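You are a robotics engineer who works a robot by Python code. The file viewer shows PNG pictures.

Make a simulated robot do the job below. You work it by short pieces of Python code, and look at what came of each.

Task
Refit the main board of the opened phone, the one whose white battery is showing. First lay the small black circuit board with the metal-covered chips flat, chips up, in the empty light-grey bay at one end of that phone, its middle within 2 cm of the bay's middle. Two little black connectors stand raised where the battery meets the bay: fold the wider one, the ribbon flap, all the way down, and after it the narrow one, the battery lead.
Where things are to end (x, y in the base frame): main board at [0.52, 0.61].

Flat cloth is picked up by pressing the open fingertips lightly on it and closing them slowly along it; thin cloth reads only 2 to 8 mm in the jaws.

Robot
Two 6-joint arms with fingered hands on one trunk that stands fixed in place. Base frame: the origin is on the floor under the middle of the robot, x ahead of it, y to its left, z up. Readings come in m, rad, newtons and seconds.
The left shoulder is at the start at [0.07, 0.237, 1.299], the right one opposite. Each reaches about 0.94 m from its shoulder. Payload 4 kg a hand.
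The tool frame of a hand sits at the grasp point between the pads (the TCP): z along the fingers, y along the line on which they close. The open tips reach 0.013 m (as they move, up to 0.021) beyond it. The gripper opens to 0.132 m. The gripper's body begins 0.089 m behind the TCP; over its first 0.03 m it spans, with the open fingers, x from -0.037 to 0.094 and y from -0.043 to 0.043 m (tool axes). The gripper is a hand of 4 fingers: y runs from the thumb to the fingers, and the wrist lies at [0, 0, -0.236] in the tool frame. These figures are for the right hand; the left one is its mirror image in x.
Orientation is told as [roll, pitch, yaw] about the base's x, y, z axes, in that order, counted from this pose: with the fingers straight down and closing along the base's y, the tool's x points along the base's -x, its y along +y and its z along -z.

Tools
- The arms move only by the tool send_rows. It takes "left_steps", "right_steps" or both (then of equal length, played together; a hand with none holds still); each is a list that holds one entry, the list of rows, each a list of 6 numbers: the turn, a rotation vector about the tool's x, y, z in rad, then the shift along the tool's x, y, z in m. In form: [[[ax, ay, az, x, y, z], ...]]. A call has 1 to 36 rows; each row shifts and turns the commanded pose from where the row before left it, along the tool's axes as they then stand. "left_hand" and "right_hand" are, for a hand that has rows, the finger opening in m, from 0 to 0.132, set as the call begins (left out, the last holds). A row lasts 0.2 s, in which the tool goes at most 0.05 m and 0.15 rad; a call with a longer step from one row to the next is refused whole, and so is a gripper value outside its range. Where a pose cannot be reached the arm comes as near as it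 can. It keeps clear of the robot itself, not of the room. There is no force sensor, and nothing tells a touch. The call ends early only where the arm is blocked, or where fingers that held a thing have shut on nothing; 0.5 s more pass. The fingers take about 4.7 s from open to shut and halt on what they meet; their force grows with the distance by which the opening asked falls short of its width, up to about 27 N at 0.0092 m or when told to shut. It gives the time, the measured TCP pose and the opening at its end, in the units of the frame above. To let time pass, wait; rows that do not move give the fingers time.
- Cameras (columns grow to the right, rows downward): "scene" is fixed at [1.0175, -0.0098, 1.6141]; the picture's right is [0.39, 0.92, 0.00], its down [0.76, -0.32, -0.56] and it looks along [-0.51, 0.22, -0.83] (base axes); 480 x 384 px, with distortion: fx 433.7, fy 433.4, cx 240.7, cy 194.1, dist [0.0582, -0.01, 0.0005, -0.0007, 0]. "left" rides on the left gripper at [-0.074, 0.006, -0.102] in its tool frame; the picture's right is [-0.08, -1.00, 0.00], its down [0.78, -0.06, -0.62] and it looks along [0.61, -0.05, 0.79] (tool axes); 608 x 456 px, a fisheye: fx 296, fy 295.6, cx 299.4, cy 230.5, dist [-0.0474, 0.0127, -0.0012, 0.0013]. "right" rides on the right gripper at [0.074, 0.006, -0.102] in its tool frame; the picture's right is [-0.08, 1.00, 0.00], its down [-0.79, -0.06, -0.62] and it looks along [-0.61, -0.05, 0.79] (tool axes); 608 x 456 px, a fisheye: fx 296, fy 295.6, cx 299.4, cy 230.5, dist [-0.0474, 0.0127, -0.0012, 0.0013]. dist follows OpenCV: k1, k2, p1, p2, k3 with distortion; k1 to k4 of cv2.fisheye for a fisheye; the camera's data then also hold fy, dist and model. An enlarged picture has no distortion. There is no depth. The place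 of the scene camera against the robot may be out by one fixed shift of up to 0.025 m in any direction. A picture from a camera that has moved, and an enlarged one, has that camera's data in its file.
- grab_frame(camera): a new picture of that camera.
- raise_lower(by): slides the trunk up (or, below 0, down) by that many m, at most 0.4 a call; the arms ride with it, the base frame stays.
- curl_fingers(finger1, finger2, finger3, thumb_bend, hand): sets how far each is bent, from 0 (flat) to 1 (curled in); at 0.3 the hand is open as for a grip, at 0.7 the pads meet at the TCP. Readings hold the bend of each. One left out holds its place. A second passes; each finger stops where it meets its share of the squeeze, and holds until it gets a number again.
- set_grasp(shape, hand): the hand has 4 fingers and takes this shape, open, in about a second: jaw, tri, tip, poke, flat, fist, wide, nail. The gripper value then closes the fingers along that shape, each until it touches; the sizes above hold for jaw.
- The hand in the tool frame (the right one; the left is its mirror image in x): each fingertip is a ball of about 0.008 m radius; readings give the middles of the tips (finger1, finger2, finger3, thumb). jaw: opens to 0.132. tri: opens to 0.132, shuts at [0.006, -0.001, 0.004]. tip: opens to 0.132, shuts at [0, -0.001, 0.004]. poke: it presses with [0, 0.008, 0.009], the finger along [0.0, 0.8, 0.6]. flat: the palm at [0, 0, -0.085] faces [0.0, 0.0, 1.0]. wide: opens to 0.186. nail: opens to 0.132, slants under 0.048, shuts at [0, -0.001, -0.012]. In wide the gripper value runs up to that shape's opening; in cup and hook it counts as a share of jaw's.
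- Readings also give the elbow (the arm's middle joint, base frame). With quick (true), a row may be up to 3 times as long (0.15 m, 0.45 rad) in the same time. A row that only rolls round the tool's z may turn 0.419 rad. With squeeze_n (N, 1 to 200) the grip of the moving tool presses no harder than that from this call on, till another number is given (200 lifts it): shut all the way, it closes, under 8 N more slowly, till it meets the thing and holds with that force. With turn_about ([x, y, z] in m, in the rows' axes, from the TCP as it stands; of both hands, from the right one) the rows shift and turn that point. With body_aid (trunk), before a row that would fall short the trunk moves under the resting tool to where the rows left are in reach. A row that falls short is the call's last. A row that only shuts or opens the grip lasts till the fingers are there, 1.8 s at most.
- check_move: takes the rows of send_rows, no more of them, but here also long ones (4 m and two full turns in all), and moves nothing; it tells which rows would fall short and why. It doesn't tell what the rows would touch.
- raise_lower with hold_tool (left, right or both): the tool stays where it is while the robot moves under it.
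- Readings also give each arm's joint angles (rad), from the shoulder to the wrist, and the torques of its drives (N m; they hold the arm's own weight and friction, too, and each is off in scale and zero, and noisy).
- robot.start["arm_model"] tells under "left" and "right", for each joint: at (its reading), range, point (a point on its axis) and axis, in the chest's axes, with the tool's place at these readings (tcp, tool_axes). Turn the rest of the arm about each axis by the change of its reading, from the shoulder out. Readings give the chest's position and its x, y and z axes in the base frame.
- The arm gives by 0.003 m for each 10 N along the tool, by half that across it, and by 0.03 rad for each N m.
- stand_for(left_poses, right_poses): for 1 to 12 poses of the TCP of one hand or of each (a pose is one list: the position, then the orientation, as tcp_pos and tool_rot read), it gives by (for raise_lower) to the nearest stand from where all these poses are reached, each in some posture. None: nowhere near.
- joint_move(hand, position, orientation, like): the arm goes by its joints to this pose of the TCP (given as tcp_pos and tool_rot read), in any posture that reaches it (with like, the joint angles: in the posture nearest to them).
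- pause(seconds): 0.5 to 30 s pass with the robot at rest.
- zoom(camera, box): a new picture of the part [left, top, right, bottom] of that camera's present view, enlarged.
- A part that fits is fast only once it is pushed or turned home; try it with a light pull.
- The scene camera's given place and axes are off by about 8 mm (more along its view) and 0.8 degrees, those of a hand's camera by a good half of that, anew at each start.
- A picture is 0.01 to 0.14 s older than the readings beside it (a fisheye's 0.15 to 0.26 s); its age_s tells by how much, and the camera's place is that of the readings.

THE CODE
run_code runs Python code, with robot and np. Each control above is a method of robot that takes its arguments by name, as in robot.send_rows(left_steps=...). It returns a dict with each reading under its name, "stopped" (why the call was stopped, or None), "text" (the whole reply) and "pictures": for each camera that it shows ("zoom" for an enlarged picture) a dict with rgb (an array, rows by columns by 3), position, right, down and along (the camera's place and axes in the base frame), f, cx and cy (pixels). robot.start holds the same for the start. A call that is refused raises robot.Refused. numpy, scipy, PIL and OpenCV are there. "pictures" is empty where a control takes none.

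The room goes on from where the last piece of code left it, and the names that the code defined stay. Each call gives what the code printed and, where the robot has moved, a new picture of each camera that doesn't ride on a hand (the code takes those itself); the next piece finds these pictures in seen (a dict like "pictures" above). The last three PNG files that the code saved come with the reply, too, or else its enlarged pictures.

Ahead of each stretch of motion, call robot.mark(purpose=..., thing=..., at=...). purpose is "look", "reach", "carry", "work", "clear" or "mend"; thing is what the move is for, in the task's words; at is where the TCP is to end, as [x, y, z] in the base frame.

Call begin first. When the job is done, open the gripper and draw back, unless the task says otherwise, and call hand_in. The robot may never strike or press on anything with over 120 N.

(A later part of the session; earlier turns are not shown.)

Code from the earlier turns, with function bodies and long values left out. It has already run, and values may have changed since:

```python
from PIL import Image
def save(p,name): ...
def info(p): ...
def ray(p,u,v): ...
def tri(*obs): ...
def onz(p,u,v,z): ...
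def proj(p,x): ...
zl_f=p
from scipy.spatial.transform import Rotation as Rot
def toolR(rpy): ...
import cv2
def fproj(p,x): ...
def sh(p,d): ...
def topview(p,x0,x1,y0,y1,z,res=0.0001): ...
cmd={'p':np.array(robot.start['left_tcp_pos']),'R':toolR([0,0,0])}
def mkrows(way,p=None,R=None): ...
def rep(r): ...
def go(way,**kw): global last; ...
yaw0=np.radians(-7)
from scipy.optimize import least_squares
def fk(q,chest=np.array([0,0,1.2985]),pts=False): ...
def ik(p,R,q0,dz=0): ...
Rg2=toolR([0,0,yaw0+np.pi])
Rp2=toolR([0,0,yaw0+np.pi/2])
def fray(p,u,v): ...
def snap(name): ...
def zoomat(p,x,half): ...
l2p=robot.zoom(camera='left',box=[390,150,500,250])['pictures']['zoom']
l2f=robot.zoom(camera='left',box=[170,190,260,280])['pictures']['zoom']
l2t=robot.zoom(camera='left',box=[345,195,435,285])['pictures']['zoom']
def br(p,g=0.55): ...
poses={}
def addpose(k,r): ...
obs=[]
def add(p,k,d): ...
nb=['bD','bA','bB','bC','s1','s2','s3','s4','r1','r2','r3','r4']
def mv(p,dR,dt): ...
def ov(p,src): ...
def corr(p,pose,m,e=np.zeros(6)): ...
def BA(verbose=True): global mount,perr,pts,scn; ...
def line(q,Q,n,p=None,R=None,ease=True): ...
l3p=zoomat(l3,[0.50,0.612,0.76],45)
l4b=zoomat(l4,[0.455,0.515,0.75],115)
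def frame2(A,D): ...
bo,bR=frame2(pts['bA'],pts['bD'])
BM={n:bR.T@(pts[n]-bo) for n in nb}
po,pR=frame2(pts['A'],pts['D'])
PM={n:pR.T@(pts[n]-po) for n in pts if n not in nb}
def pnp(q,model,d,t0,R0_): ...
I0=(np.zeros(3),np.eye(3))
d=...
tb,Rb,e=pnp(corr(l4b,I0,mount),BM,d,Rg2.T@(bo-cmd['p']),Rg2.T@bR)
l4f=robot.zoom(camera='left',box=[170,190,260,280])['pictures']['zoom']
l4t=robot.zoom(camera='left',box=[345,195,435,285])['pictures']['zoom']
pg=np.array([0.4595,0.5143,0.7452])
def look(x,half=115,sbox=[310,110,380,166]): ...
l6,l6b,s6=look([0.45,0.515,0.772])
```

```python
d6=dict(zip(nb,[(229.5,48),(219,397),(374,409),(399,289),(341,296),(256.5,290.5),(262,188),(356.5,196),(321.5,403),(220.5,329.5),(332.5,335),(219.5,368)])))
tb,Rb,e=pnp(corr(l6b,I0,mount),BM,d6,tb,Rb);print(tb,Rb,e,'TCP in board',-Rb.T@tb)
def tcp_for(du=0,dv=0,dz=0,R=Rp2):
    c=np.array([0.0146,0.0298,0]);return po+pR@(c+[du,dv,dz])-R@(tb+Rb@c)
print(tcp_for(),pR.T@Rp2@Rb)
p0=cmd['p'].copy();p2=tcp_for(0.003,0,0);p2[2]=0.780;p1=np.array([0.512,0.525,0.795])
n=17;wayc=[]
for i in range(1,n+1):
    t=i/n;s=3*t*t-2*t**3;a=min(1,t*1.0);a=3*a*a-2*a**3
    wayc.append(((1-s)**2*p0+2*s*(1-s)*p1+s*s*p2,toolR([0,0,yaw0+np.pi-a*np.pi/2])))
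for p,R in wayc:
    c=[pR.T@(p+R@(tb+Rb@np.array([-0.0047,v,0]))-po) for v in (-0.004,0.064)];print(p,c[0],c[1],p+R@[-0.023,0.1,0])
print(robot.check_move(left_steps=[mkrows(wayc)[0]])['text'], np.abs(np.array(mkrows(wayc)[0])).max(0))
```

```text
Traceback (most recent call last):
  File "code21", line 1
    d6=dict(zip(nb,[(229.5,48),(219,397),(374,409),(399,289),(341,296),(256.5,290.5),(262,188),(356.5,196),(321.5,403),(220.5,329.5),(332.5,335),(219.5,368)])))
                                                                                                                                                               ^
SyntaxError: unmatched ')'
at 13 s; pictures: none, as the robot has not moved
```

```python
d6=dict(zip(nb,[(229.5,48),(219,397),(374,409),(399,289),(341,296),(256.5,290.5),(262,188),(356.5,196),(321.5,403),(220.5,329.5),(332.5,335),(219.5,368)]))
tb,Rb,e=pnp(corr(l6b,I0,mount),BM,d6,tb,Rb);print(tb,Rb,e,'TCP in board',-Rb.T@tb)
def tcp_for(du=0,dv=0,dz=0,R=Rp2):
    c=np.array([0.0146,0.0298,0]);return po+pR@(c+[du,dv,dz])-R@(tb+Rb@c)
print(tcp_for(),pR.T@Rp2@Rb)
p0=cmd['p'].copy();p2=tcp_for(0.003,0,0);p2[2]=0.780;p1=np.array([0.512,0.525,0.795])
n=17;wayc=[]
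for i in range(1,n+1):
    t=i/n;s=3*t*t-2*t**3
    wayc.append(((1-s)**2*p0+2*s*(1-s)*p1+s*s*p2,toolR([0,0,yaw0+np.pi-s*np.pi/2])))
for p,R in wayc:
    c=[pR.T@(p+R@(tb+Rb@np.array([-0.0047,v,0]))-po) for v in (-0.004,0.064)];print(p,c[0],c[1],p+R@[-0.023,0.1,0])
print(robot.check_move(left_steps=[mkrows(wayc)[0]])['text'], np.abs(np.array(mkrows(wayc)[0])).max(0))
```

```text
[ 0.007   0.0139 -0.0029] [[ 0.0108 -0.9998 -0.0144]
 [-0.9998 -0.011   0.0138]
 [-0.0139  0.0142 -0.9998]] 0.4275040478892292 TCP in board [ 0.0138  0.0072 -0.003 ]
[0.5176 0.5887 0.7503] [[ 0.9998  0.0124 -0.0138]
 [-0.0122  0.9998  0.0144]
 [ 0.0139 -0.0142  0.9998]]
[0.4605 0.5145 0.7697] [-0.0235 -0.0923  0.0197] [-0.0915 -0.0904  0.0187] [0.424  0.4186 0.7697]
[0.4635 0.5152 0.7711] [-0.0215 -0.0917  0.0211] [-0.0893 -0.0868  0.0201] [0.4227 0.421  0.7711]
[0.4679 0.5164 0.7732] [-0.0187 -0.0906  0.0231] [-0.086  -0.081   0.0222] [0.4207 0.4253 0.7732]
[0.4733 0.5183 0.7756] [-0.0153 -0.0887  0.0256] [-0.0815 -0.073   0.0246] [0.4181 0.4318 0.7756]
[0.4795 0.5211 0.7782] [-0.0118 -0.0858  0.0281] [-0.0759 -0.0632  0.0272] [0.4153 0.441  0.7782]
[0.4859 0.5247 0.7806] [-0.0084 -0.0818  0.0306] [-0.0693 -0.0515  0.0296] [0.4125 0.453  0.7806]
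[0.4923 0.5294 0.7827] [-0.0055 -0.0765  0.0326] [-0.0619 -0.0385  0.0317] [0.4101 0.4679 0.7827]
[0.4982 0.535  0.7842] [-0.0032 -0.0698  0.0342] [-0.0539 -0.0245  0.0332] [0.4085 0.4852 0.7842]
[0.5036 0.5415 0.7852] [-0.0015 -0.0619  0.0351] [-0.0455 -0.0101  0.0342] [0.4079 0.5046 0.7852]
[0.5083 0.5488 0.7855] [-0.0005 -0.053   0.0355] [-0.0371  0.0043  0.0345] [0.4084 0.5252 0.7855]
[0.5121 0.5565 0.7852] [-0.0001 -0.0435  0.0352] [-0.0289  0.0181  0.0342] [0.41   0.5461 0.7852]
[0.5151 0.5642 0.7845] [-0.0001 -0.0338  0.0344] [-0.0212  0.0308  0.0335] [0.4125 0.5663 0.7845]
[0.5173 0.5717 0.7834] [-0.0005 -0.0246  0.0334] [-0.0145  0.042   0.0324] [0.4155 0.5848 0.7834]
[0.5189 0.5783 0.7822] [-0.001  -0.0163  0.0321] [-0.009   0.0512  0.0312] [0.4187 0.6005 0.7822]
[0.5199 0.5836 0.7811] [-0.0016 -0.0097  0.031 ] [-0.0048  0.0582  0.0301] [0.4215 0.6128 0.7811]
[0.5204 0.5871 0.7803] [-0.002  -0.0053  0.0302] [-0.0022  0.0627  0.0293] [0.4234 0.6206 0.7803]
[0.5206 0.5884 0.78  ] [-0.0021 -0.0038  0.03  ] [-0.0013  0.0642  0.029 ] [0.4241 0.6234 0.78  ]
every row is in reach
left fingertips at the last pose, as now bent (base frame): [[0.442, 0.621, 0.778], [0.498, 0.591, 0.791], [0.437, 0.575, 0.779], [0.547, 0.584, 0.793]] [0.     0.     0.1384 0.0068 0.0084 0.0026]
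at 13 s; pictures: scene
```

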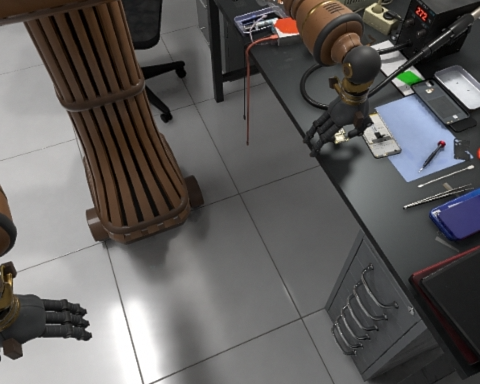

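```python
yawP=yaw0+np.pi/2+0.012;Rp3=toolR([0,0,yawP])
p2=tcp_for(0.003,0,0,Rp3);p2[2]=0.778
n=20;wayc=[]
sm=lambda t:(3*t*t-2*t**3) if t<1 else 1.
for i in range(1,n+1):
    s=sm(i/n);a=sm(i/17)
    wayc.append(((1-s)**2*p0+2*s*(1-s)*p1+s*s*p2,toolR([0,0,(1-a)*(yaw0+np.pi)+a*yawP])))
r7=go(wayc,left_hand=0.027)
addpose(7,r7)
l7,l7b,s7=look([0.515,0.61,0.765],sbox=[345,105,415,161]);save(l7,'z3.png')
```

```text
stopped None t 17.2 tcp [0.5206, 0.5887, 0.7763] cmd [0.5209 0.5883 0.778 ] rot [0.001, 0.001, 1.456] w 0.0321
 tips [[-0.0228, 0.0813, 0.0018], [-0.0006, 0.0225, -0.0102], [0.0229, 0.0815, 0.0015], [0.0001, -0.0272, -0.0128]] bend [0.23, 0.66, 0.23, 0.47]
 q [0.387, 0.681, 0.0, 1.04, -2.52, 1.534, -0.438] tau [14.4, 14.95, -0.61, 6.68, 0.02, 0.03, 0.16]
at 17 s; pictures: scene, z1.png, z2.png, z3.png
```

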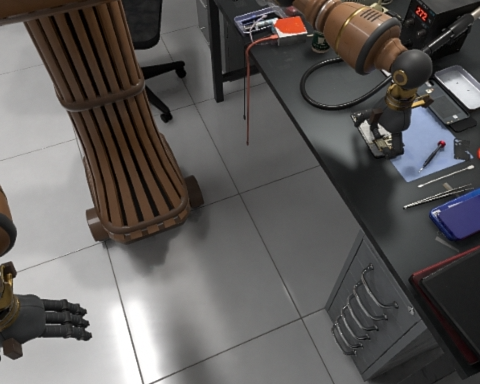

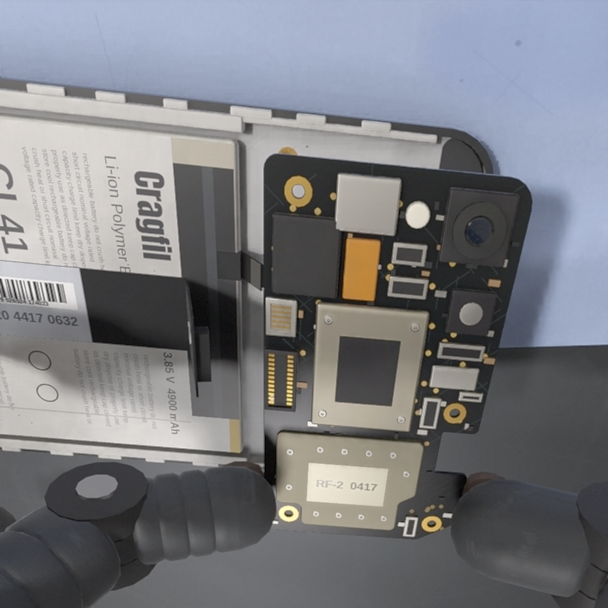

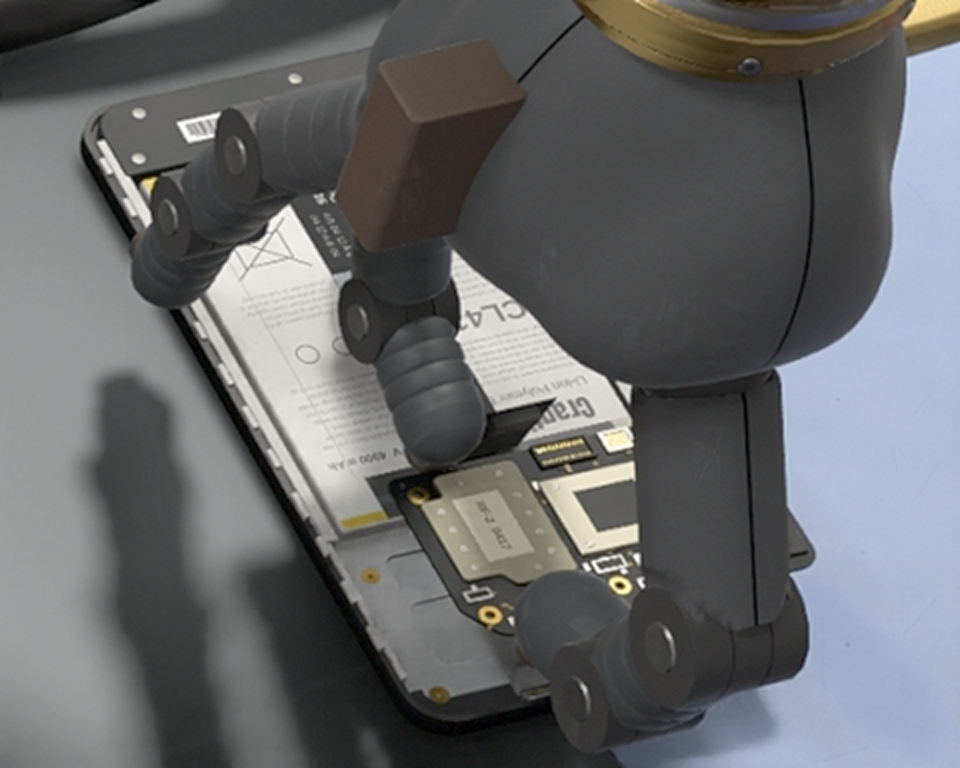

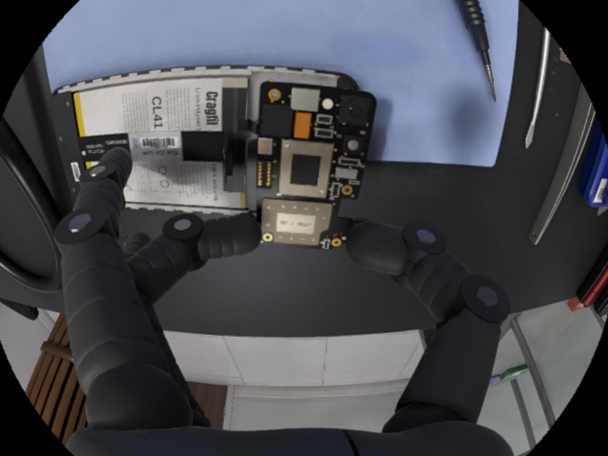

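```python
l7f=robot.zoom(camera='left',box=[190,190,280,280])['pictures']['zoom']
l7t=robot.zoom(camera='left',box=[325,195,415,285])['pictures']['zoom']
Image.fromarray(np.hstack([br(l7f),br(l7t)])).save('z1.png')
l7p=robot.zoom(camera='left',box=[170,70,310,215])['pictures']['zoom']
Image.fromarray(cv2.resize(br(l7p,.7),None,fx=1.5,fy=1.5,interpolation=cv2.INTER_CUBIC)).save('z2.png')
l7l=robot.zoom(camera='left',box=[210,110,290,195])['pictures']['zoom']
Image.fromarray(br(l7l,.55)).save('z3.png')
```

```text
at 17 s; pictures: z1.png, z2.png, z3.png
```

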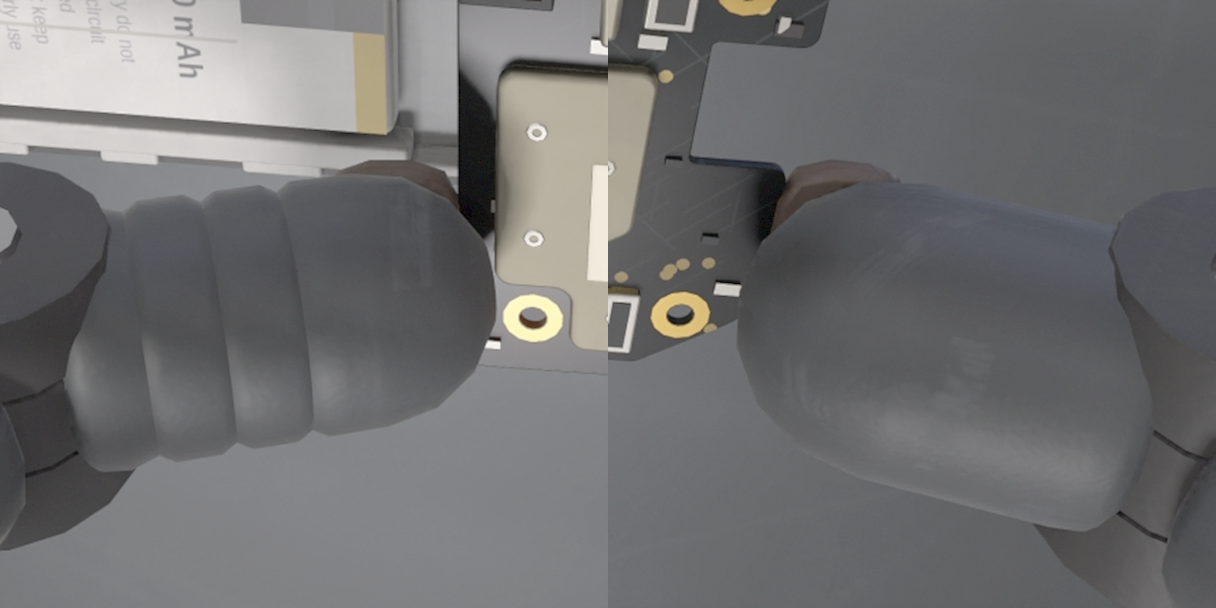

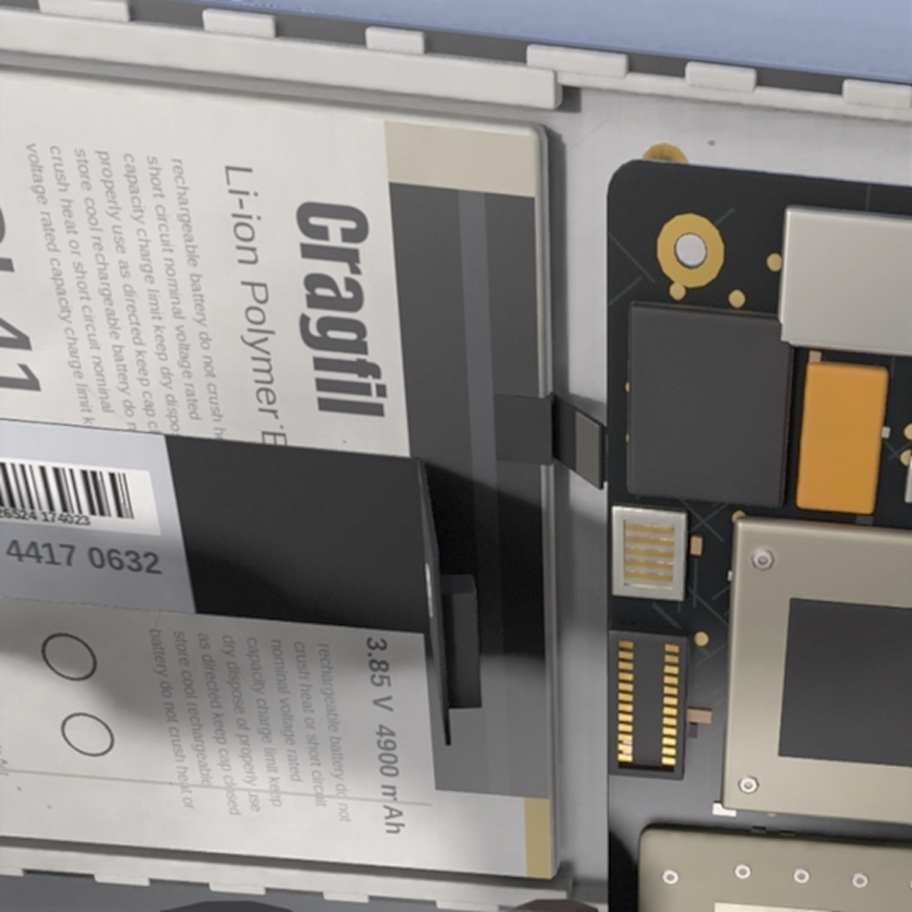

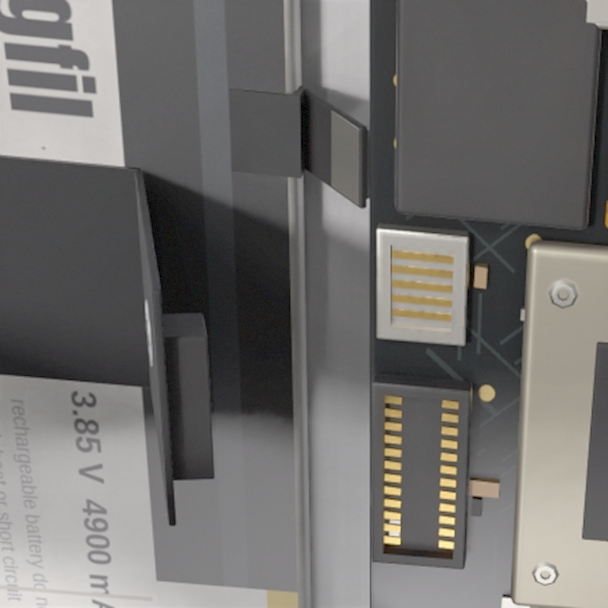

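```python
k15=lambda u,v:((u+.5)/1.5-.5,(v+.5)/1.5-.5)
add(l7p,7,{'lab+':k15(165,436),'lab-':k15(196,613),'yel':k15(525,797),'fb+':k15(420,459),'fb-':k15(425,633),'lt+':k15(603,423),'lt-':k15(603,488),'lb+':k15(555,395),'lb-':k15(555,462),'ft-':k15(448,744),'D':k15(665,166),'beige':k15(391,183)})
add(l3p,3,{'beige':(537,198)});add(l2p,2,{'beige':(448,329)});add(zl_f,0,{'beige':(144,344)})
poses[7]=((poses[7][0]+cmd['p']-[0,0,0.0003])/2,poses[7][1])
BA()
bo,bR=frame2(pts['bA'],pts['bD']);BM={n:bR.T@(pts[n]-bo) for n in nb}
po,pR=frame2(pts['A'],pts['D']);PM={n:pR.T@(pts[n]-po) for n in pts if n not in nb};print(PM)
d7=dict(zip(nb,[(298,191),(288.5,514),(432,524),(454.5,412.5),(401,419.5),(323,413.5),(328.5,320),(415.5,327),(383,519.5),(290.5,451),(393,456),(289.5,486.5)]))
tb,Rb,e=pnp(corr(l7b,I0,mount),BM,d7,tb,Rb);print(tb,Rb,e,'TCP in board',-Rb.T@tb)
t7=poses[7][0]+perr[7][:3];R7=Rot.from_rotvec(perr[7][3:]).as_matrix()@poses[7][1]
for n in nb[:4]: print(n,pR.T@(t7+R7@(tb+Rb@BM[n])-po)-PM[n[1]])
def ytool(p,u,v):
    o,d=ray(corr(p,I0,mount),u,v);return o-d*o[0]/d[0]
print(ytool(l2f,510,290),ytool(l2t,89,320),ytool(l7f,495,292),ytool(l7t,738-608,325))
```

```text
rms 1.2233048637762465 mount [ 0.0015  0.0006  0.0023 -0.001  -0.004  -0.003 ] [0.0006 0.0006 0.0008 0.0021 0.0027 0.0049] scene [ 0.02    0.015   0.0031 -0.0084 -0.0024  0.0069] tips [-1.8067 -0.012   0.9245 -0.7961]
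0 [-0.0005 -0.0001  0.     -0.0009  0.0013 -0.0005 -0.    ]
1 [-0.0003  0.0002 -0.      0.0009 -0.001  -0.      0.0149]
2 [ 0.0008 -0.     -0.0006 -0.0006  0.0001 -0.0004  0.0071]
3 [-0.0002 -0.0001  0.0003  0.     -0.0001 -0.0011  0.0078]
7 [0.0005 0.     0.0002 0.0008 0.0011 0.0091 0.    ]
A [0.5027 0.5836 0.7528] [0.0005 0.0004 0.0009]
B [0.5318 0.5801 0.7527] [0.0006 0.0005 0.001 ]
C [0.5348 0.6056 0.7531] [0.0007 0.0005 0.001 ]
D [0.5098 0.6428 0.7528] [0.0007 0.0005 0.001 ]
H [0.5355 0.6326 0.7528] [0.0008 0.0006 0.001 ]
bA [0.4651 0.5001 0.7492] [0.0004 0.0003 0.001 ]
bB [0.4687 0.5291 0.7492] [0.0004 0.0003 0.001 ]
bC [0.4431 0.5322 0.7493] [0.0004 0.0003 0.001 ]
bD [0.406  0.5072 0.7493] [0.0005 0.0004 0.001 ]
beige [0.4901 0.643  0.7567] [0.0007 0.0005 0.0009]
dot [0.4897 0.6157 0.7648] [0.0006 0.0005 0.0009]
fb+ [0.488  0.6233 0.7571] [0.0007 0.0005 0.0009]
fb- [0.4866 0.6084 0.7569] [0.0006 0.0004 0.0009]
ft+ [0.4937 0.6227 0.776 ] [0.0006 0.0005 0.0009]
ft- [0.4921 0.6076 0.7759] [0.0006 0.0004 0.0009]
lab+ [0.4684 0.6252 0.757 ] [0.0006 0.0005 0.0009]
lab- [0.4667 0.6108 0.7571] [0.0006 0.0004 0.0009]
lb+ [0.4998 0.6276 0.7555] [0.0007 0.0005 0.001 ]
lb- [0.4992 0.6224 0.7555] [0.0007 0.0005 0.001 ]
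lt+ [0.5043 0.6271 0.7613] [0.0007 0.0005 0.0009]
lt- [0.5039 0.6221 0.7615] [0.0007 0.0005 0.0009]
r1 [0.4659 0.5192 0.7505] [0.0004 0.0003 0.001 ]
r2 [0.4495 0.5019 0.7507] [0.0004 0.0003 0.001 ]
r3 [0.4508 0.5211 0.7506] [0.0004 0.0003 0.001 ]
r4 [0.4576 0.501  0.7506] [0.0004 0.0003 0.001 ]
s1 [0.4434 0.5225 0.7506] [0.0004 0.0003 0.001 ]
s2 [0.4417 0.5085 0.7507] [0.0004 0.0003 0.001 ]
s3 [0.4247 0.5106 0.7507] [0.0004 0.0004 0.001 ]
s4 [0.4264 0.5245 0.7507] [0.0004 0.0004 0.001 ]
yel [0.4945 0.5915 0.7564] [0.0005 0.0004 0.0009]
{'A': array([0., 0., 0.]), 'B': array([ 0.0292,  0.    , -0.0001]), 'C': array([0.0293, 0.0257, 0.0003]), 'D': array([ 0.    ,  0.0597, -0.0001]), 'H': array([ 0.0267,  0.0526, -0.    ]), 'beige': array([-0.0195,  0.0575,  0.0038]), 'dot': array([-0.0168,  0.0304,  0.012 ]), 'fb+': array([-0.0193,  0.0377,  0.0042]), 'fb-': array([-0.019 ,  0.0227,  0.0041]), 'ft+': array([-0.0136,  0.0378,  0.0231]), 'ft-': array([-0.0134,  0.0227,  0.0231]), 'lab+': array([-0.039 ,  0.0373,  0.0042]), 'lab-': array([-0.0389,  0.0228,  0.0043]), 'lb+': array([-0.0081,  0.0434,  0.0027]), 'lb-': array([-0.0081,  0.0382,  0.0027]), 'lt+': array([-0.0035,  0.0434,  0.0085]), 'lt-': array([-0.0034,  0.0384,  0.0087]), 'yel': array([-0.0091,  0.007 ,  0.0036])}
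[ 0.0069  0.0135 -0.0032] [[ 0.0042 -0.9996 -0.0276]
 [-0.9999 -0.0045  0.0115]
 [-0.0116  0.0276 -0.9996]] 0.48558350672283007 TCP in board [ 0.0134  0.007  -0.0032]
bD [ 0.0039 -0.      0.0261]
bA [0.0044 0.0001 0.0276]
bB [0.0044 0.0002 0.028 ]
bC [0.0041 0.0003 0.027 ]
[ 0.      0.0226 -0.0098] [ 0.     -0.0231 -0.0118] [ 0.      0.0155 -0.0092] [ 0.     -0.0173 -0.0126]
at 17 s; pictures: none, as the robot has not moved
```

```python
def camq(p,k): return mv(p,Rot.from_rotvec(scn[3:]).as_matrix(),scn[:3]) if k=='s' else corr(p,poses[k],mount,perr[k])
keep=[]
for o in obs:
    r_=proj(camq(o[0],o[1]),pts[o[2]])-o[3]
    if np.linalg.norm(r_)>2.2: print(o[1],o[2],r_)
    if np.linalg.norm(r_)<4: keep.append(o)
obs[:]=keep
BA(False)
def upd():
    global bo,bR,BM,po,pR,PM
    bo,bR=frame2(pts['bA'],pts['bD']);BM={n:bR.T@(pts[n]-bo) for n in nb}
    po,pR=frame2(pts['A'],pts['D']);PM={n:pR.T@(pts[n]-po) for n in pts if n not in nb}
upd()
tb,Rb,e=pnp(corr(l7b,I0,mount),BM,d7,tb,Rb);print(tb,Rb,e,'TCP in board',-Rb.T@tb)
t7=poses[7][0]+perr[7][:3];R7=Rot.from_rotvec(perr[7][3:]).as_matrix()@poses[7][1]
for n in nb[:4]: print(n,pR.T@(t7+R7@(tb+Rb@BM[n])-po)-PM[n[1]])
q=camq(l7p,7)
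ph=lambda x:pR.T@(x-po)
for uv in [(535,135),(551,870)]: print('batt edge',ph(onz(q,*k15(*uv),po[2]+0.0037)))
print('board edge',ph(onz(q,*k15(608,200),po[2]+0.0263)),ph(onz(q,*k15(608,900),po[2]+0.0273)))
print(pnp(corr(l6b,I0,mount),BM,d6,tb,Rb))
```

```text
0 ft- [-0.818   2.3888]
0 fb+ [-1.1184 -2.5584]
s lb- [-0.7397 -2.3595]
s yel [-0.182  -3.1431]
1 fb- [-3.024   0.7496]
2 lab+ [ 3.7433 -0.4034]
7 lab+ [-0.3827  3.5962]
7 yel [16.076  -0.1623]
7 fb+ [-4.7027  0.3223]
7 fb- [ 3.4281 -0.0412]
2 beige [-2.5426 -0.0382]
rms 0.7491516902072364 mount [ 0.0015  0.0008  0.0023 -0.0005 -0.0038 -0.0034] [0.0006 0.0006 0.0008 0.0021 0.0027 0.0049] scene [ 0.0207  0.0144  0.003  -0.0074 -0.0025  0.0078] tips [-1.7348 -0.0148  0.9667 -0.797 ]
0 [-0.0005 -0.0001  0.0001 -0.0008  0.001  -0.0003 -0.    ]
1 [-0.0002  0.0003 -0.      0.0009 -0.001  -0.      0.015 ]
2 [ 0.0008 -0.     -0.0005 -0.0006  0.0001 -0.0004  0.0072]
3 [-0.0002 -0.0001  0.0003  0.0002 -0.0002 -0.0013  0.0079]
7 [ 0.0004 -0.      0.0001  0.0006  0.0013  0.0061 -0.    ]
[ 0.007   0.0135 -0.0032] [[ 0.0037 -0.9996 -0.0272]
 [-0.9999 -0.004   0.011 ]
 [-0.0111  0.0272 -0.9996]] 0.4875051791933427 TCP in board [ 0.0135  0.0071 -0.0031]
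bD [ 0.0039 -0.0001  0.0258]
bA [ 0.0042 -0.0001  0.0275]
bB [ 0.0042 -0.      0.0279]
bC [0.004  0.0001 0.0268]
batt edge [-0.0089  0.0615  0.0037]
batt edge [-0.0092 -0.0012  0.0037]
board edge [-0.0011  0.0619  0.0263] [-0.0009  0.0122  0.0273]
(array([ 0.007 ,  0.0136, -0.0028]), array([[ 0.0053, -0.9999, -0.0142],
       [-0.9999, -0.0055,  0.0143],
       [-0.0143,  0.0141, -0.9998]]), np.float64(0.4231800519713734))
at 17 s; pictures: none, as the robot has not moved
```

```python
U,V=pR[:,0].copy(),pR[:,1].copy();Z=np.array([0,0,1.])
pH=cmd['p'].copy()
r8=go(line(pH-0.0005*U-0.004*Z,Rp3,2),left_hand=0.0302)
if r8['stopped'] is None:
    r9=go(line(pH-0.001*U-0.0075*Z,Rp3,2),squeeze_n=200)
l9,l9b,s9=look([0.515,0.61,0.76],sbox=[345,105,415,161])
```

```text
stopped None t 17.9 tcp [0.5209, 0.5879, 0.7716] cmd [0.5204 0.5884 0.774 ] rot [0.001, 0.001, 1.456] w 0.0321
 tips [[-0.0228, 0.0813, 0.0018], [-0.0006, 0.0225, -0.0102], [0.0229, 0.0815, 0.0015], [0.0001, -0.0272, -0.0128]] bend [0.23, 0.66, 0.23, 0.47]
 q [0.389, 0.675, 0.0, 1.028, -2.525, 1.525, -0.442] tau [14.94, 14.52, 0.07, 6.77, -0.13, 0.04, 0.26]
stopped None t 18.6 tcp [0.5209, 0.588, 0.7689] cmd [0.5199 0.5884 0.7705] rot [0.001, 0.001, 1.456] w 0.0321
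 tips [[-0.0228, 0.0813, 0.0018], [-0.0006, 0.0225, -0.0102], [0.0229, 0.0815, 0.0015], [0.0001, -0.0272, -0.0128]] bend [0.23, 0.66, 0.23, 0.47]
 q [0.389, 0.672, 0.0, 1.021, -2.529, 1.517, -0.445] tau [13.93, 14.74, 0.49, 7.31, -0.14, 0.03, 0.13]
at 19 s; pictures: scene, z1.png, z2.png
```

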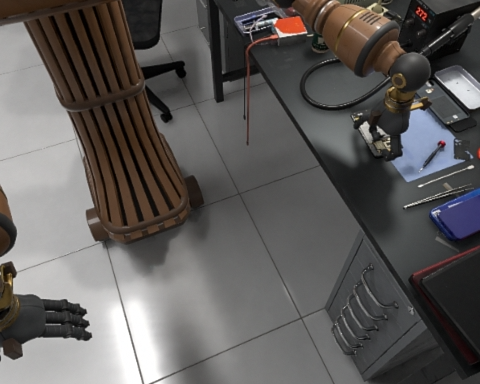

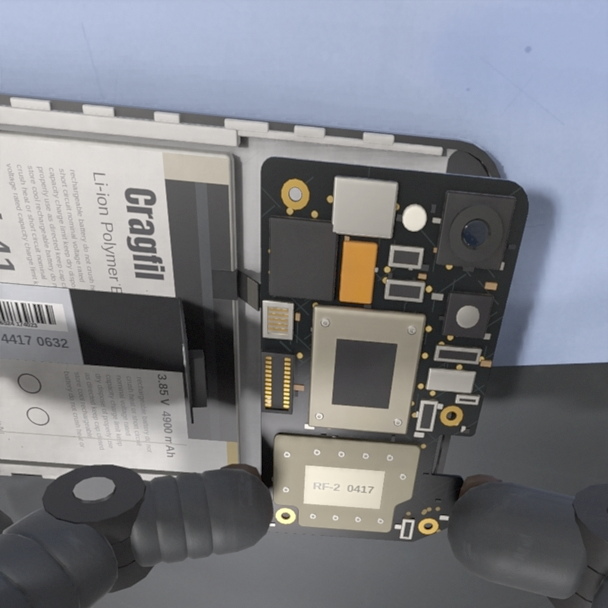

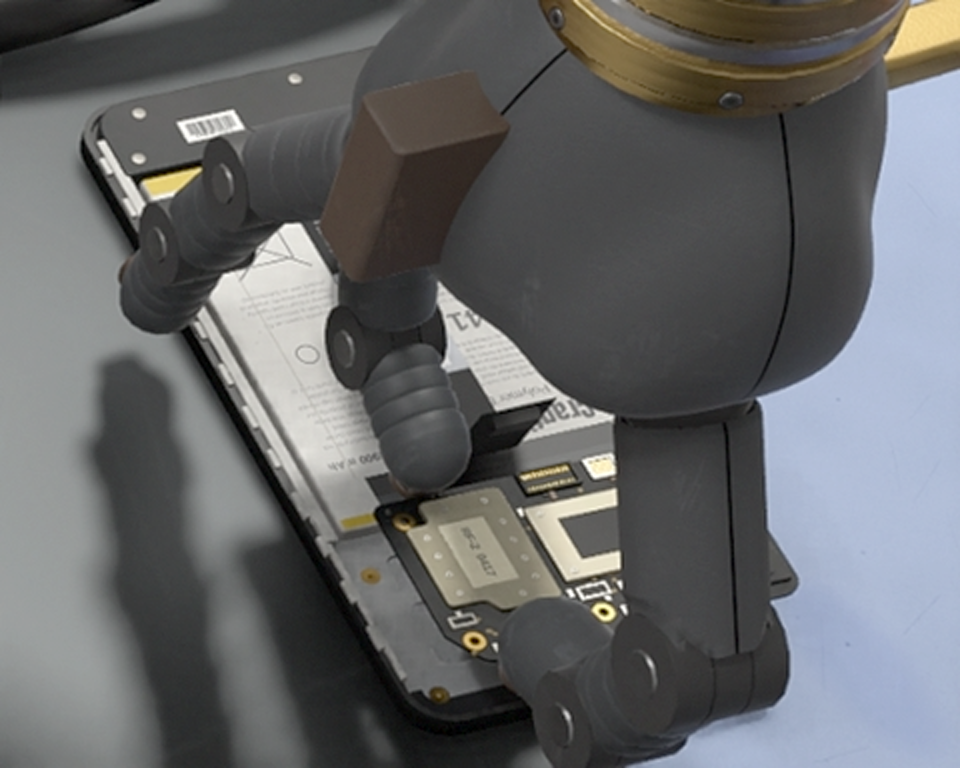

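```python
r10=robot.curl_fingers(finger1=0.0,finger3=0.0,hand='left');rep(r10)
l10,l10b,s10=look([0.515,0.61,0.76],sbox=[345,105,415,161])
```

```text
stopped None t 19.6 tcp [0.521, 0.5879, 0.7691] cmd [0.5199 0.5884 0.7705] rot [0.001, 0.001, 1.456] w 0.1169
 tips [[-0.0233, 0.1037, -0.0131], [-0.0006, 0.0225, -0.0102], [0.0226, 0.1021, -0.0117], [-0.0003, -0.0268, -0.0125]] bend [0.0, 0.66, 0.02, 0.47]
 q [0.389, 0.672, 0.0, 1.023, -2.529, 1.517, -0.443] tau [13.81, 14.48, 0.02, 6.86, -0.11, 0.09, 0.17]
at 20 s; pictures: scene, z1.png, z2.png
```

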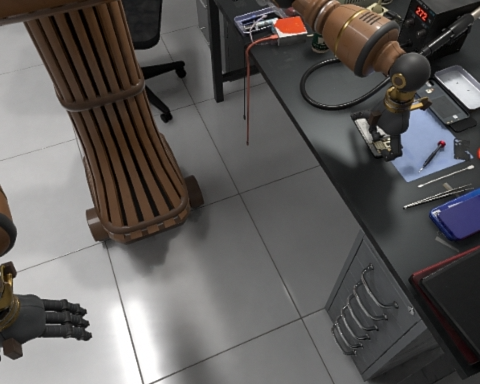

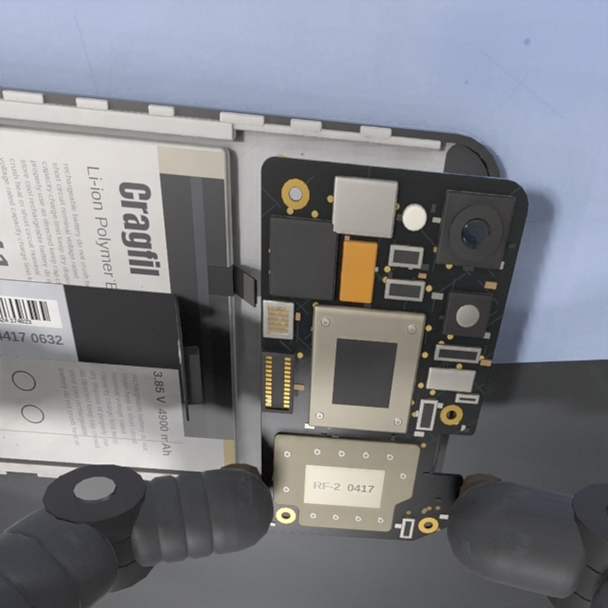

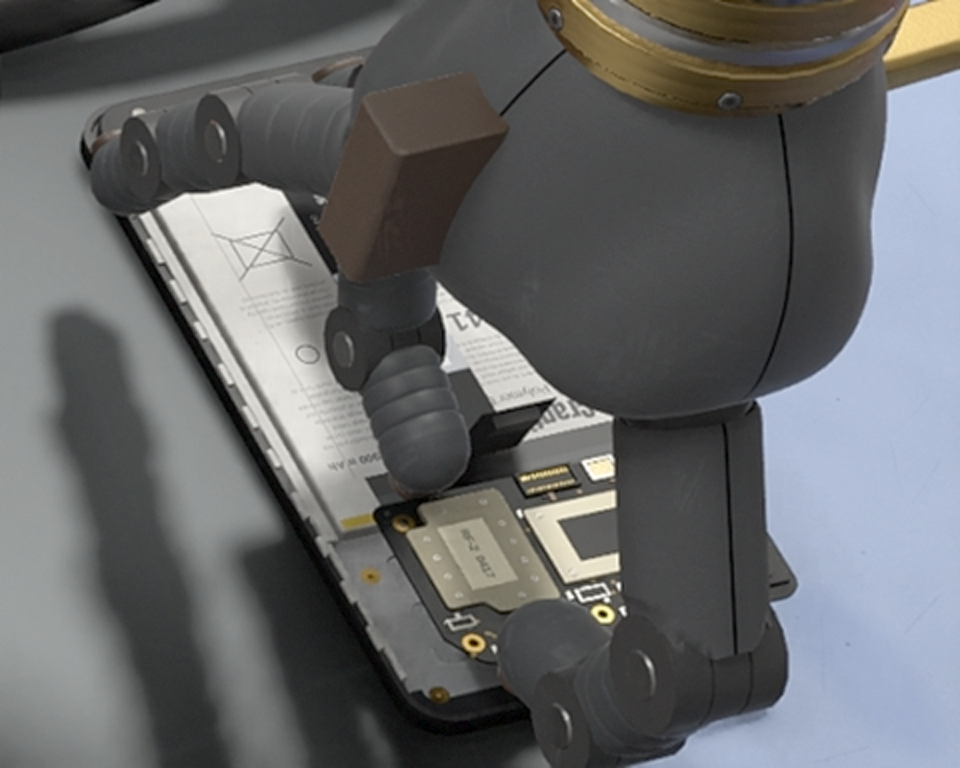

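```python
print(r10['text'])
# track features from view 7 into a new view by planar warping + template matching
def gray(p): return cv2.cvtColor(np.asarray(p['rgb']).astype(np.uint8),cv2.COLOR_RGB2GRAY).astype(np.float32)
def projN(q,X):
    D=X-np.array(q['position']);zz=D@np.array(q['along']);return np.stack([q['cx']+q['f']*(D@np.array(q['right']))/zz,q['cy']+q['f']*(D@np.array(q['down']))/zz],-1)
def patch(q,g,t,R,c,h,res=0.0001):
    a=np.arange(-h,h+1)*res;X,Y=np.meshgrid(a,a);Pn=np.stack([X,Y,0*X],-1)+c;uv=projN(q,Pn@R.T+t).astype(np.float32)
    return cv2.remap(g,uv[...,0],uv[...,1],cv2.INTER_LINEAR,borderValue=0)
def track(refs,q,t,R,h=25,s=35,thr=0.75):
    g=gray(q)
    for it in range(2):
        d={};model={}
        for j,(q0,t0,R0_,mod) in enumerate(refs):
            g0=gray(q0)
            for n,c in mod.items():
                uv=proj(q,t+R@c)
                if uv.min()<12 or uv[0]>g.shape[1]-12 or uv[1]>g.shape[0]-12: continue
                m=cv2.matchTemplate(patch(q,g,t,R,c,h+s),patch(q0,g0,t0,R0_,c,h),cv2.TM_CCOEFF_NORMED);_,mx,_,(x,y)=cv2.minMaxLoc(m)
                if mx>thr and 0<x<2*s and 0<y<2*s:
                    dx=(m[y,x-1]-m[y,x+1])/(2*(m[y,x-1]-2*m[y,x]+m[y,x+1]));dy=(m[y-1,x]-m[y+1,x])/(2*(m[y-1,x]-2*m[y,x]+m[y+1,x]))
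                    d[(j,n)]=proj(q,t+R@(c+np.array([x+dx-s,y+dy-s,0])*1e-4));model[(j,n)]=c
        def f(x):
            RR=Rot.from_rotvec(x[3:]).as_matrix()@R;return np.concatenate([proj(q,t+x[:3]+RR@model[n])-uv for n,uv in d.items()])
        so=least_squares(f,np.zeros(6),x_scale=0.001,loss='soft_l1',f_scale=0.5);t=t+so.x[:3];R=Rot.from_rotvec(so.x[3:]).as_matrix()@R;s=8
    return t,R,len(d),np.median(np.abs(so.fun))
q7=corr(l7b,I0,mount);tp7=R7.T@(po-t7);Rp7=R7.T@pR
mask=np.zeros((608,608),np.uint8);cv2.fillPoly(mask,[np.array([(15,135),(175,150),(165,270),(95,270),(95,345),(170,350),(175,440),(15,425)])],255)
cs=cv2.goodFeaturesToTrack(gray(l7b),60,0.02,18,mask=mask)[:,0]
qw=camq(l7b,7);PF={i:ph(onz(qw,*c,po[2]+0.0039)) for i,c in enumerate(list(cs)+[(231,419),(233,169)])}
refP=[(q7,tp7,Rp7,PF)];refB=[(q7,tb.copy(),Rb.copy(),BM)]
def where(lb,r,board=True):
    global tb,Rb
    q=corr(lb,I0,mount);t=np.array(r['left_tcp_pos']);R=Rot.from_rotvec(perr[7][3:]).as_matrix()@toolR(r['left_tool_rot'])
    tp,Rp_,n,e=track(refP,q,R.T@(po-t),R.T@pR);print('phone',n,e,'TCP in phone',-Rp_.T@tp,'by cmd',ph(cmd['p']),'by reading',ph(t))
    if board:
        tb,Rb,n,e=track(refB,q,tb,Rb,thr=0.6);print('board',n,e,'TCP in board',-Rb.T@tb,Rb[2])
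        for n in nb[:4]: print(n,Rp_.T@(tb+Rb@BM[n]-tp)-PM[n[1]])
    return tp,Rp_
_=where(l10b,r10)
```

```text
clock: 19.6
left_tcp_pos: [0.521, 0.5879, 0.7691]
left_tool_rot: [0.001, 0.001, 1.456]
left_gripper_width: 0.1169
left_shape: fingers
left_bend: [0.0, 0.66, 0.02, 0.47]
left_fingertips: [[-0.0233, 0.1037, -0.0131], [-0.0006, 0.0225, -0.0102], [0.0226, 0.1021, -0.0117], [-0.0003, -0.0268, -0.0125]]
left_joint angles: [0.389, 0.672, 0.0, 1.023, -2.529, 1.517, -0.443]
left_joint torques: [13.81, 14.48, 0.02, 6.86, -0.11, 0.09, 0.17]
left_elbow: [0.2055, 0.4584, 1.0496]
right_tcp_pos: [0.6981, -0.2369, 0.8338]
right_tool_rot: [0.002, -0.001, 0.0]
right_gripper_width: 0.1321
right_shape: jaw
right_bend: [0.3, 0.3, 0.3, 0.3]
right_fingertips: [[0.0233, 0.0739, 0.0044], [0.0, 0.074, 0.0048], [-0.0231, 0.0741, 0.0051], [-0.0008, -0.0749, 0.0042]]
right_joint angles: [0.833, 0.0, 0.0, 0.803, 0.0, -1.634, -1.571]
right_joint torques: [29.01, -2.74, 1.32, 11.31, 0.27, -0.17, 0.17]
right_elbow: [0.3561, -0.2367, 1.0789]
trunk travel left (down, up): [-0.781, 0.159]
chest position: [0.0004, 0.0008, 1.2979]
chest axes: [[1.0, 0.0001, -0.0004], [-0.0001, 1.0, -0.0001], [0.0004, 0.0001, 1.0]]
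phone 46 0.025046616280818057 TCP in phone [0.017  0.0064 0.0163] by cmd [0.0164 0.0068 0.0177] by reading [0.0176 0.0064 0.0163]
board 12 0.02084644229182686 TCP in board [ 0.0135  0.0071 -0.0029] [-0.0049  0.028  -0.9996]
bD [ 0.0037 -0.0006  0.0176]
bA [ 0.0035 -0.0005  0.0194]
bB [ 0.0035 -0.0007  0.0196]
bC [ 0.0036 -0.0006  0.0185]
at 20 s; pictures: none, as the robot has not moved
```

```python
r11=go(line(cmd['p']-0.0008*U+0.0006*V-0.0138*Z,Rp3,5))
l11,l11b,s11=look([0.515,0.61,0.757],sbox=[350,115,410,163])
_=where(l11b,r11)
l11l=robot.zoom(camera='left',box=[215,110,295,195])['pictures']['zoom'];Image.fromarray(br(l11l,.55)).save('z3.png')
```

```text
stopped None t 20.9 tcp [0.5198, 0.5895, 0.7583] cmd [0.5191 0.5891 0.7567] rot [0.001, 0.001, 1.456] w 0.1169
 tips [[-0.0235, 0.1041, -0.0127], [-0.0006, 0.0225, -0.0102], [0.0232, 0.1033, -0.0129], [-0.0003, -0.0268, -0.0125]] bend [0.0, 0.66, 0.0, 0.47]
 q [0.4, 0.656, 0.0, 0.974, -2.543, 1.484, -0.464] tau [14.4, 13.93, 0.51, 7.08, -0.12, 0.05, 0.24]
phone 31 0.040541302317308237 TCP in phone [0.0162 0.0078 0.0034] by cmd [0.0156 0.0074 0.0039] by reading [0.0162 0.0079 0.0055]
board 12 0.02919543551470838 TCP in board [ 0.0135  0.0071 -0.0029] [-0.0026  0.0277 -0.9996]
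bD [0.0028 0.0008 0.0046]
bA [0.0027 0.0009 0.0064]
bB [0.0027 0.0007 0.0066]
bC [0.0027 0.0008 0.0054]
at 21 s; pictures: scene, z1.png, z2.png, z3.png
```

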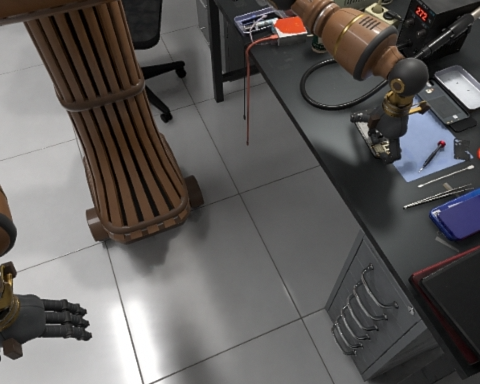

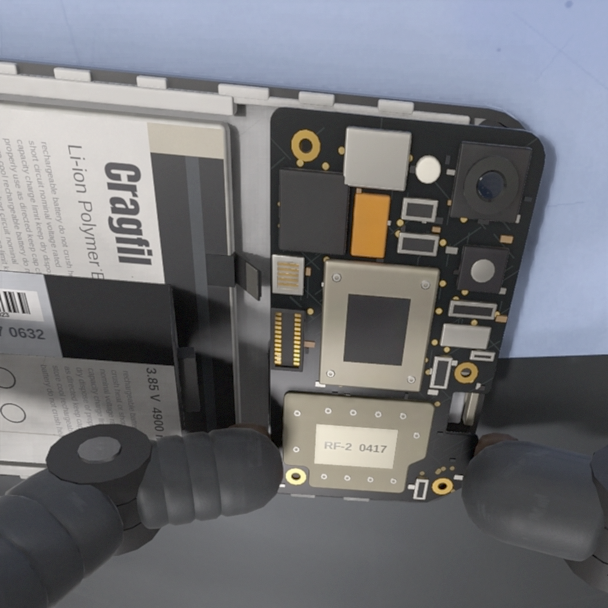

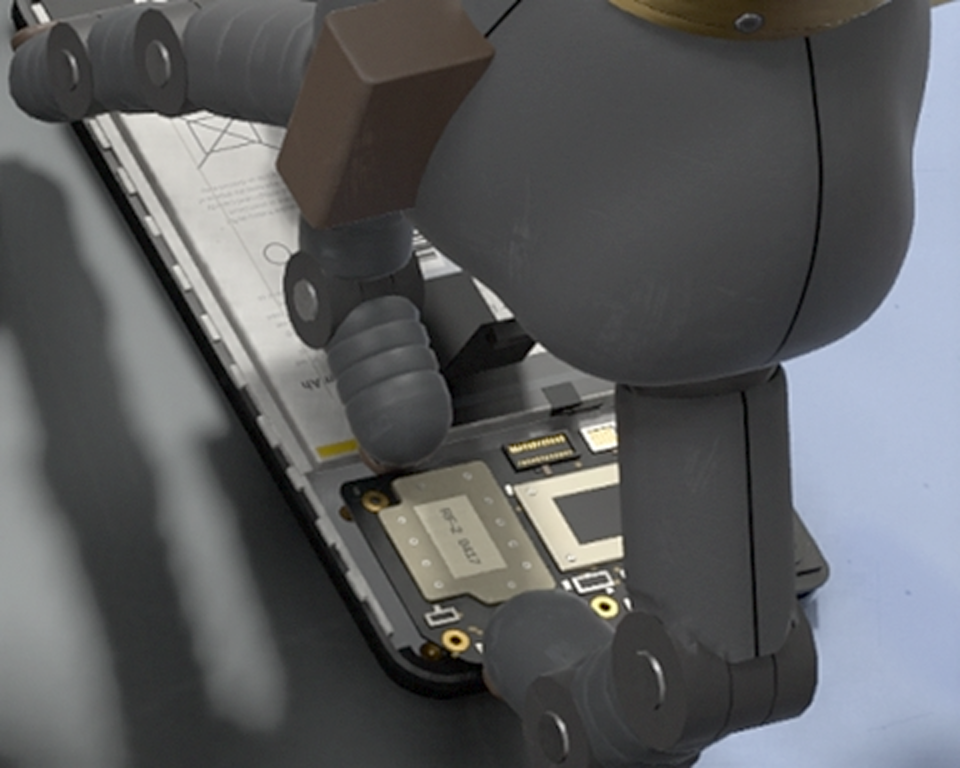

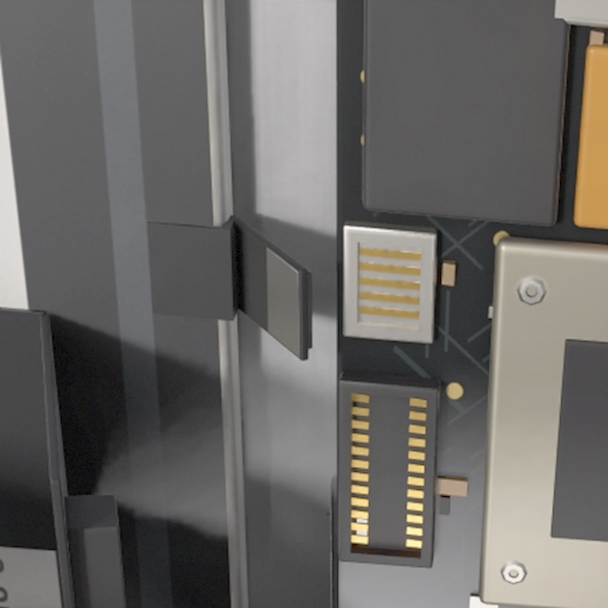

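```python
pa=cmd['p'].copy()
w=[(pa+a*(-0.0027*U-0.0007*V)-b*0.0017*Z,Rp3) for a,b in ((0.35,0.6),(0.8,0.9),(0.97,1.0),(1.0,1.0))]
r12=go(w)
l12,l12b,s12=look([0.515,0.61,0.757],sbox=[350,115,410,163])
_=where(l12b,r12)
l12l=robot.zoom(camera='left',box=[240,60,390,200])['pictures']['zoom'];Image.fromarray(br(l12l,.55)).save('z3.png')
```

```text
stopped None t 21.8 tcp [0.5189, 0.5879, 0.7553] cmd [0.5164 0.5888 0.755 ] rot [0.001, 0.001, 1.456] w 0.1169
 tips [[-0.0235, 0.1041, -0.0127], [-0.0006, 0.0225, -0.0102], [0.0232, 0.1033, -0.0129], [-0.0003, -0.0268, -0.0125]] bend [0.0, 0.66, 0.0, 0.47]
 q [0.387, 0.66, 0.0, 0.984, -2.536, 1.48, -0.461] tau [13.9, 14.53, -0.49, 6.11, -0.16, 0.09, 0.15]
phone 22 0.0207543329767077 TCP in phone [0.0136 0.007  0.0011] by cmd [0.0129 0.0067 0.0022] by reading [0.0155 0.0062 0.0025]
board 12 0.03553766782067669 TCP in board [ 0.0135  0.0071 -0.0029] [-0.0008  0.028  -0.9996]
bD [ 0.0002 -0.      0.0024]
bA [0.0001 0.     0.0042]
bB [ 0.0001 -0.0001  0.0043]
bC [ 0.0001 -0.      0.0032]
at 22 s; pictures: scene, z1.png, z2.png, z3.png
```

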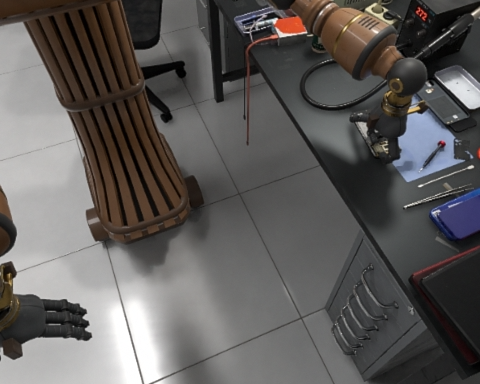

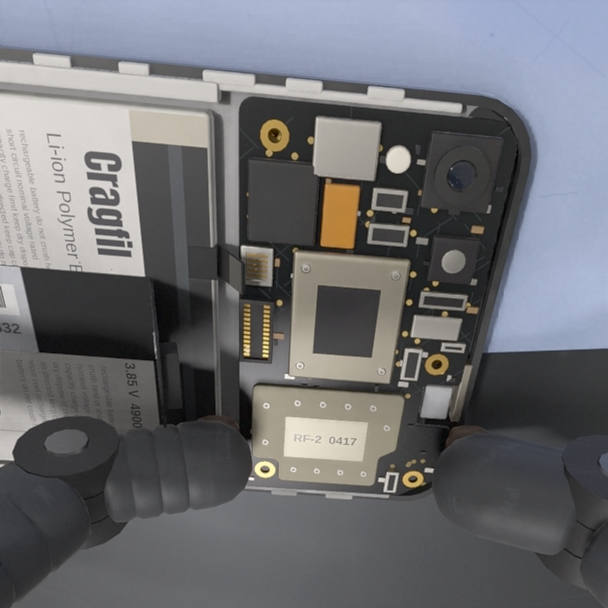

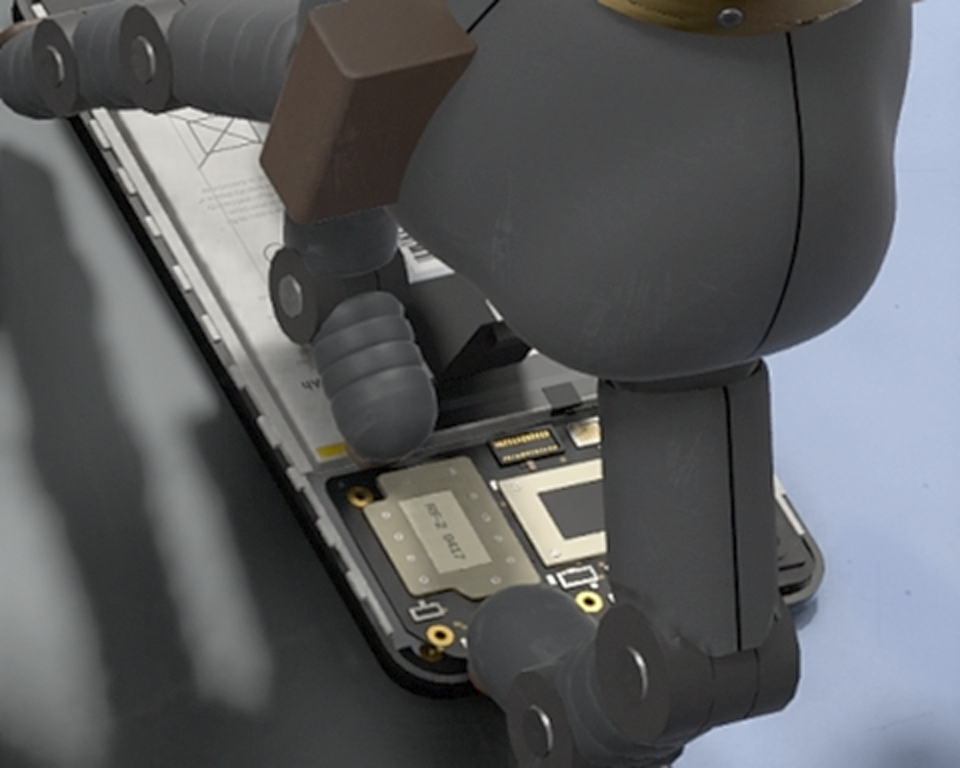

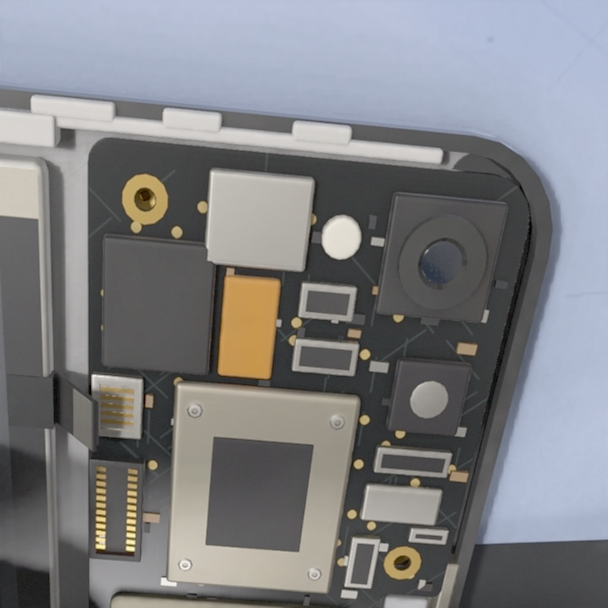

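```python
pa=cmd['p'].copy()
end=pa-0.022*U+0.014*V+0.050*Z
robot.mark(purpose='clear',thing='main board',at=end.round(4).tolist())
w=[(pa+a*(-0.022*U+0.014*V)+h*Z,Rp3) for a,h in ((0,0.0005),(0,0.0025),(0,0.012),(0,0.026),(0.1,0.038),(0.45,0.046),(0.85,0.0495),(1,0.05))]
r13=go(w,left_hand=0.046)
l13,l13b,s13=look([0.515,0.61,0.757],half=90,sbox=[350,115,410,163]);save(l13,'z3.png')
```

```text
stopped None t 24.7 tcp [0.4959, 0.6061, 0.8055] cmd [0.4962 0.6052 0.805 ] rot [0.001, 0.001, 1.456] w 0.0492
 tips [[-0.0232, 0.1025, -0.0119], [0.0003, 0.0308, -0.0092], [0.0229, 0.1021, -0.0112], [-0.0003, -0.0328, -0.0114]] bend [0.01, 0.59, 0.01, 0.42]
 q [0.298, 0.782, 0.0, 1.162, -2.403, 1.573, -0.396] tau [12.65, 16.03, 0.28, 6.47, -0.15, 0.29, 0.15]
at 25 s; pictures: scene, z1.png, z2.png, z3.png
```

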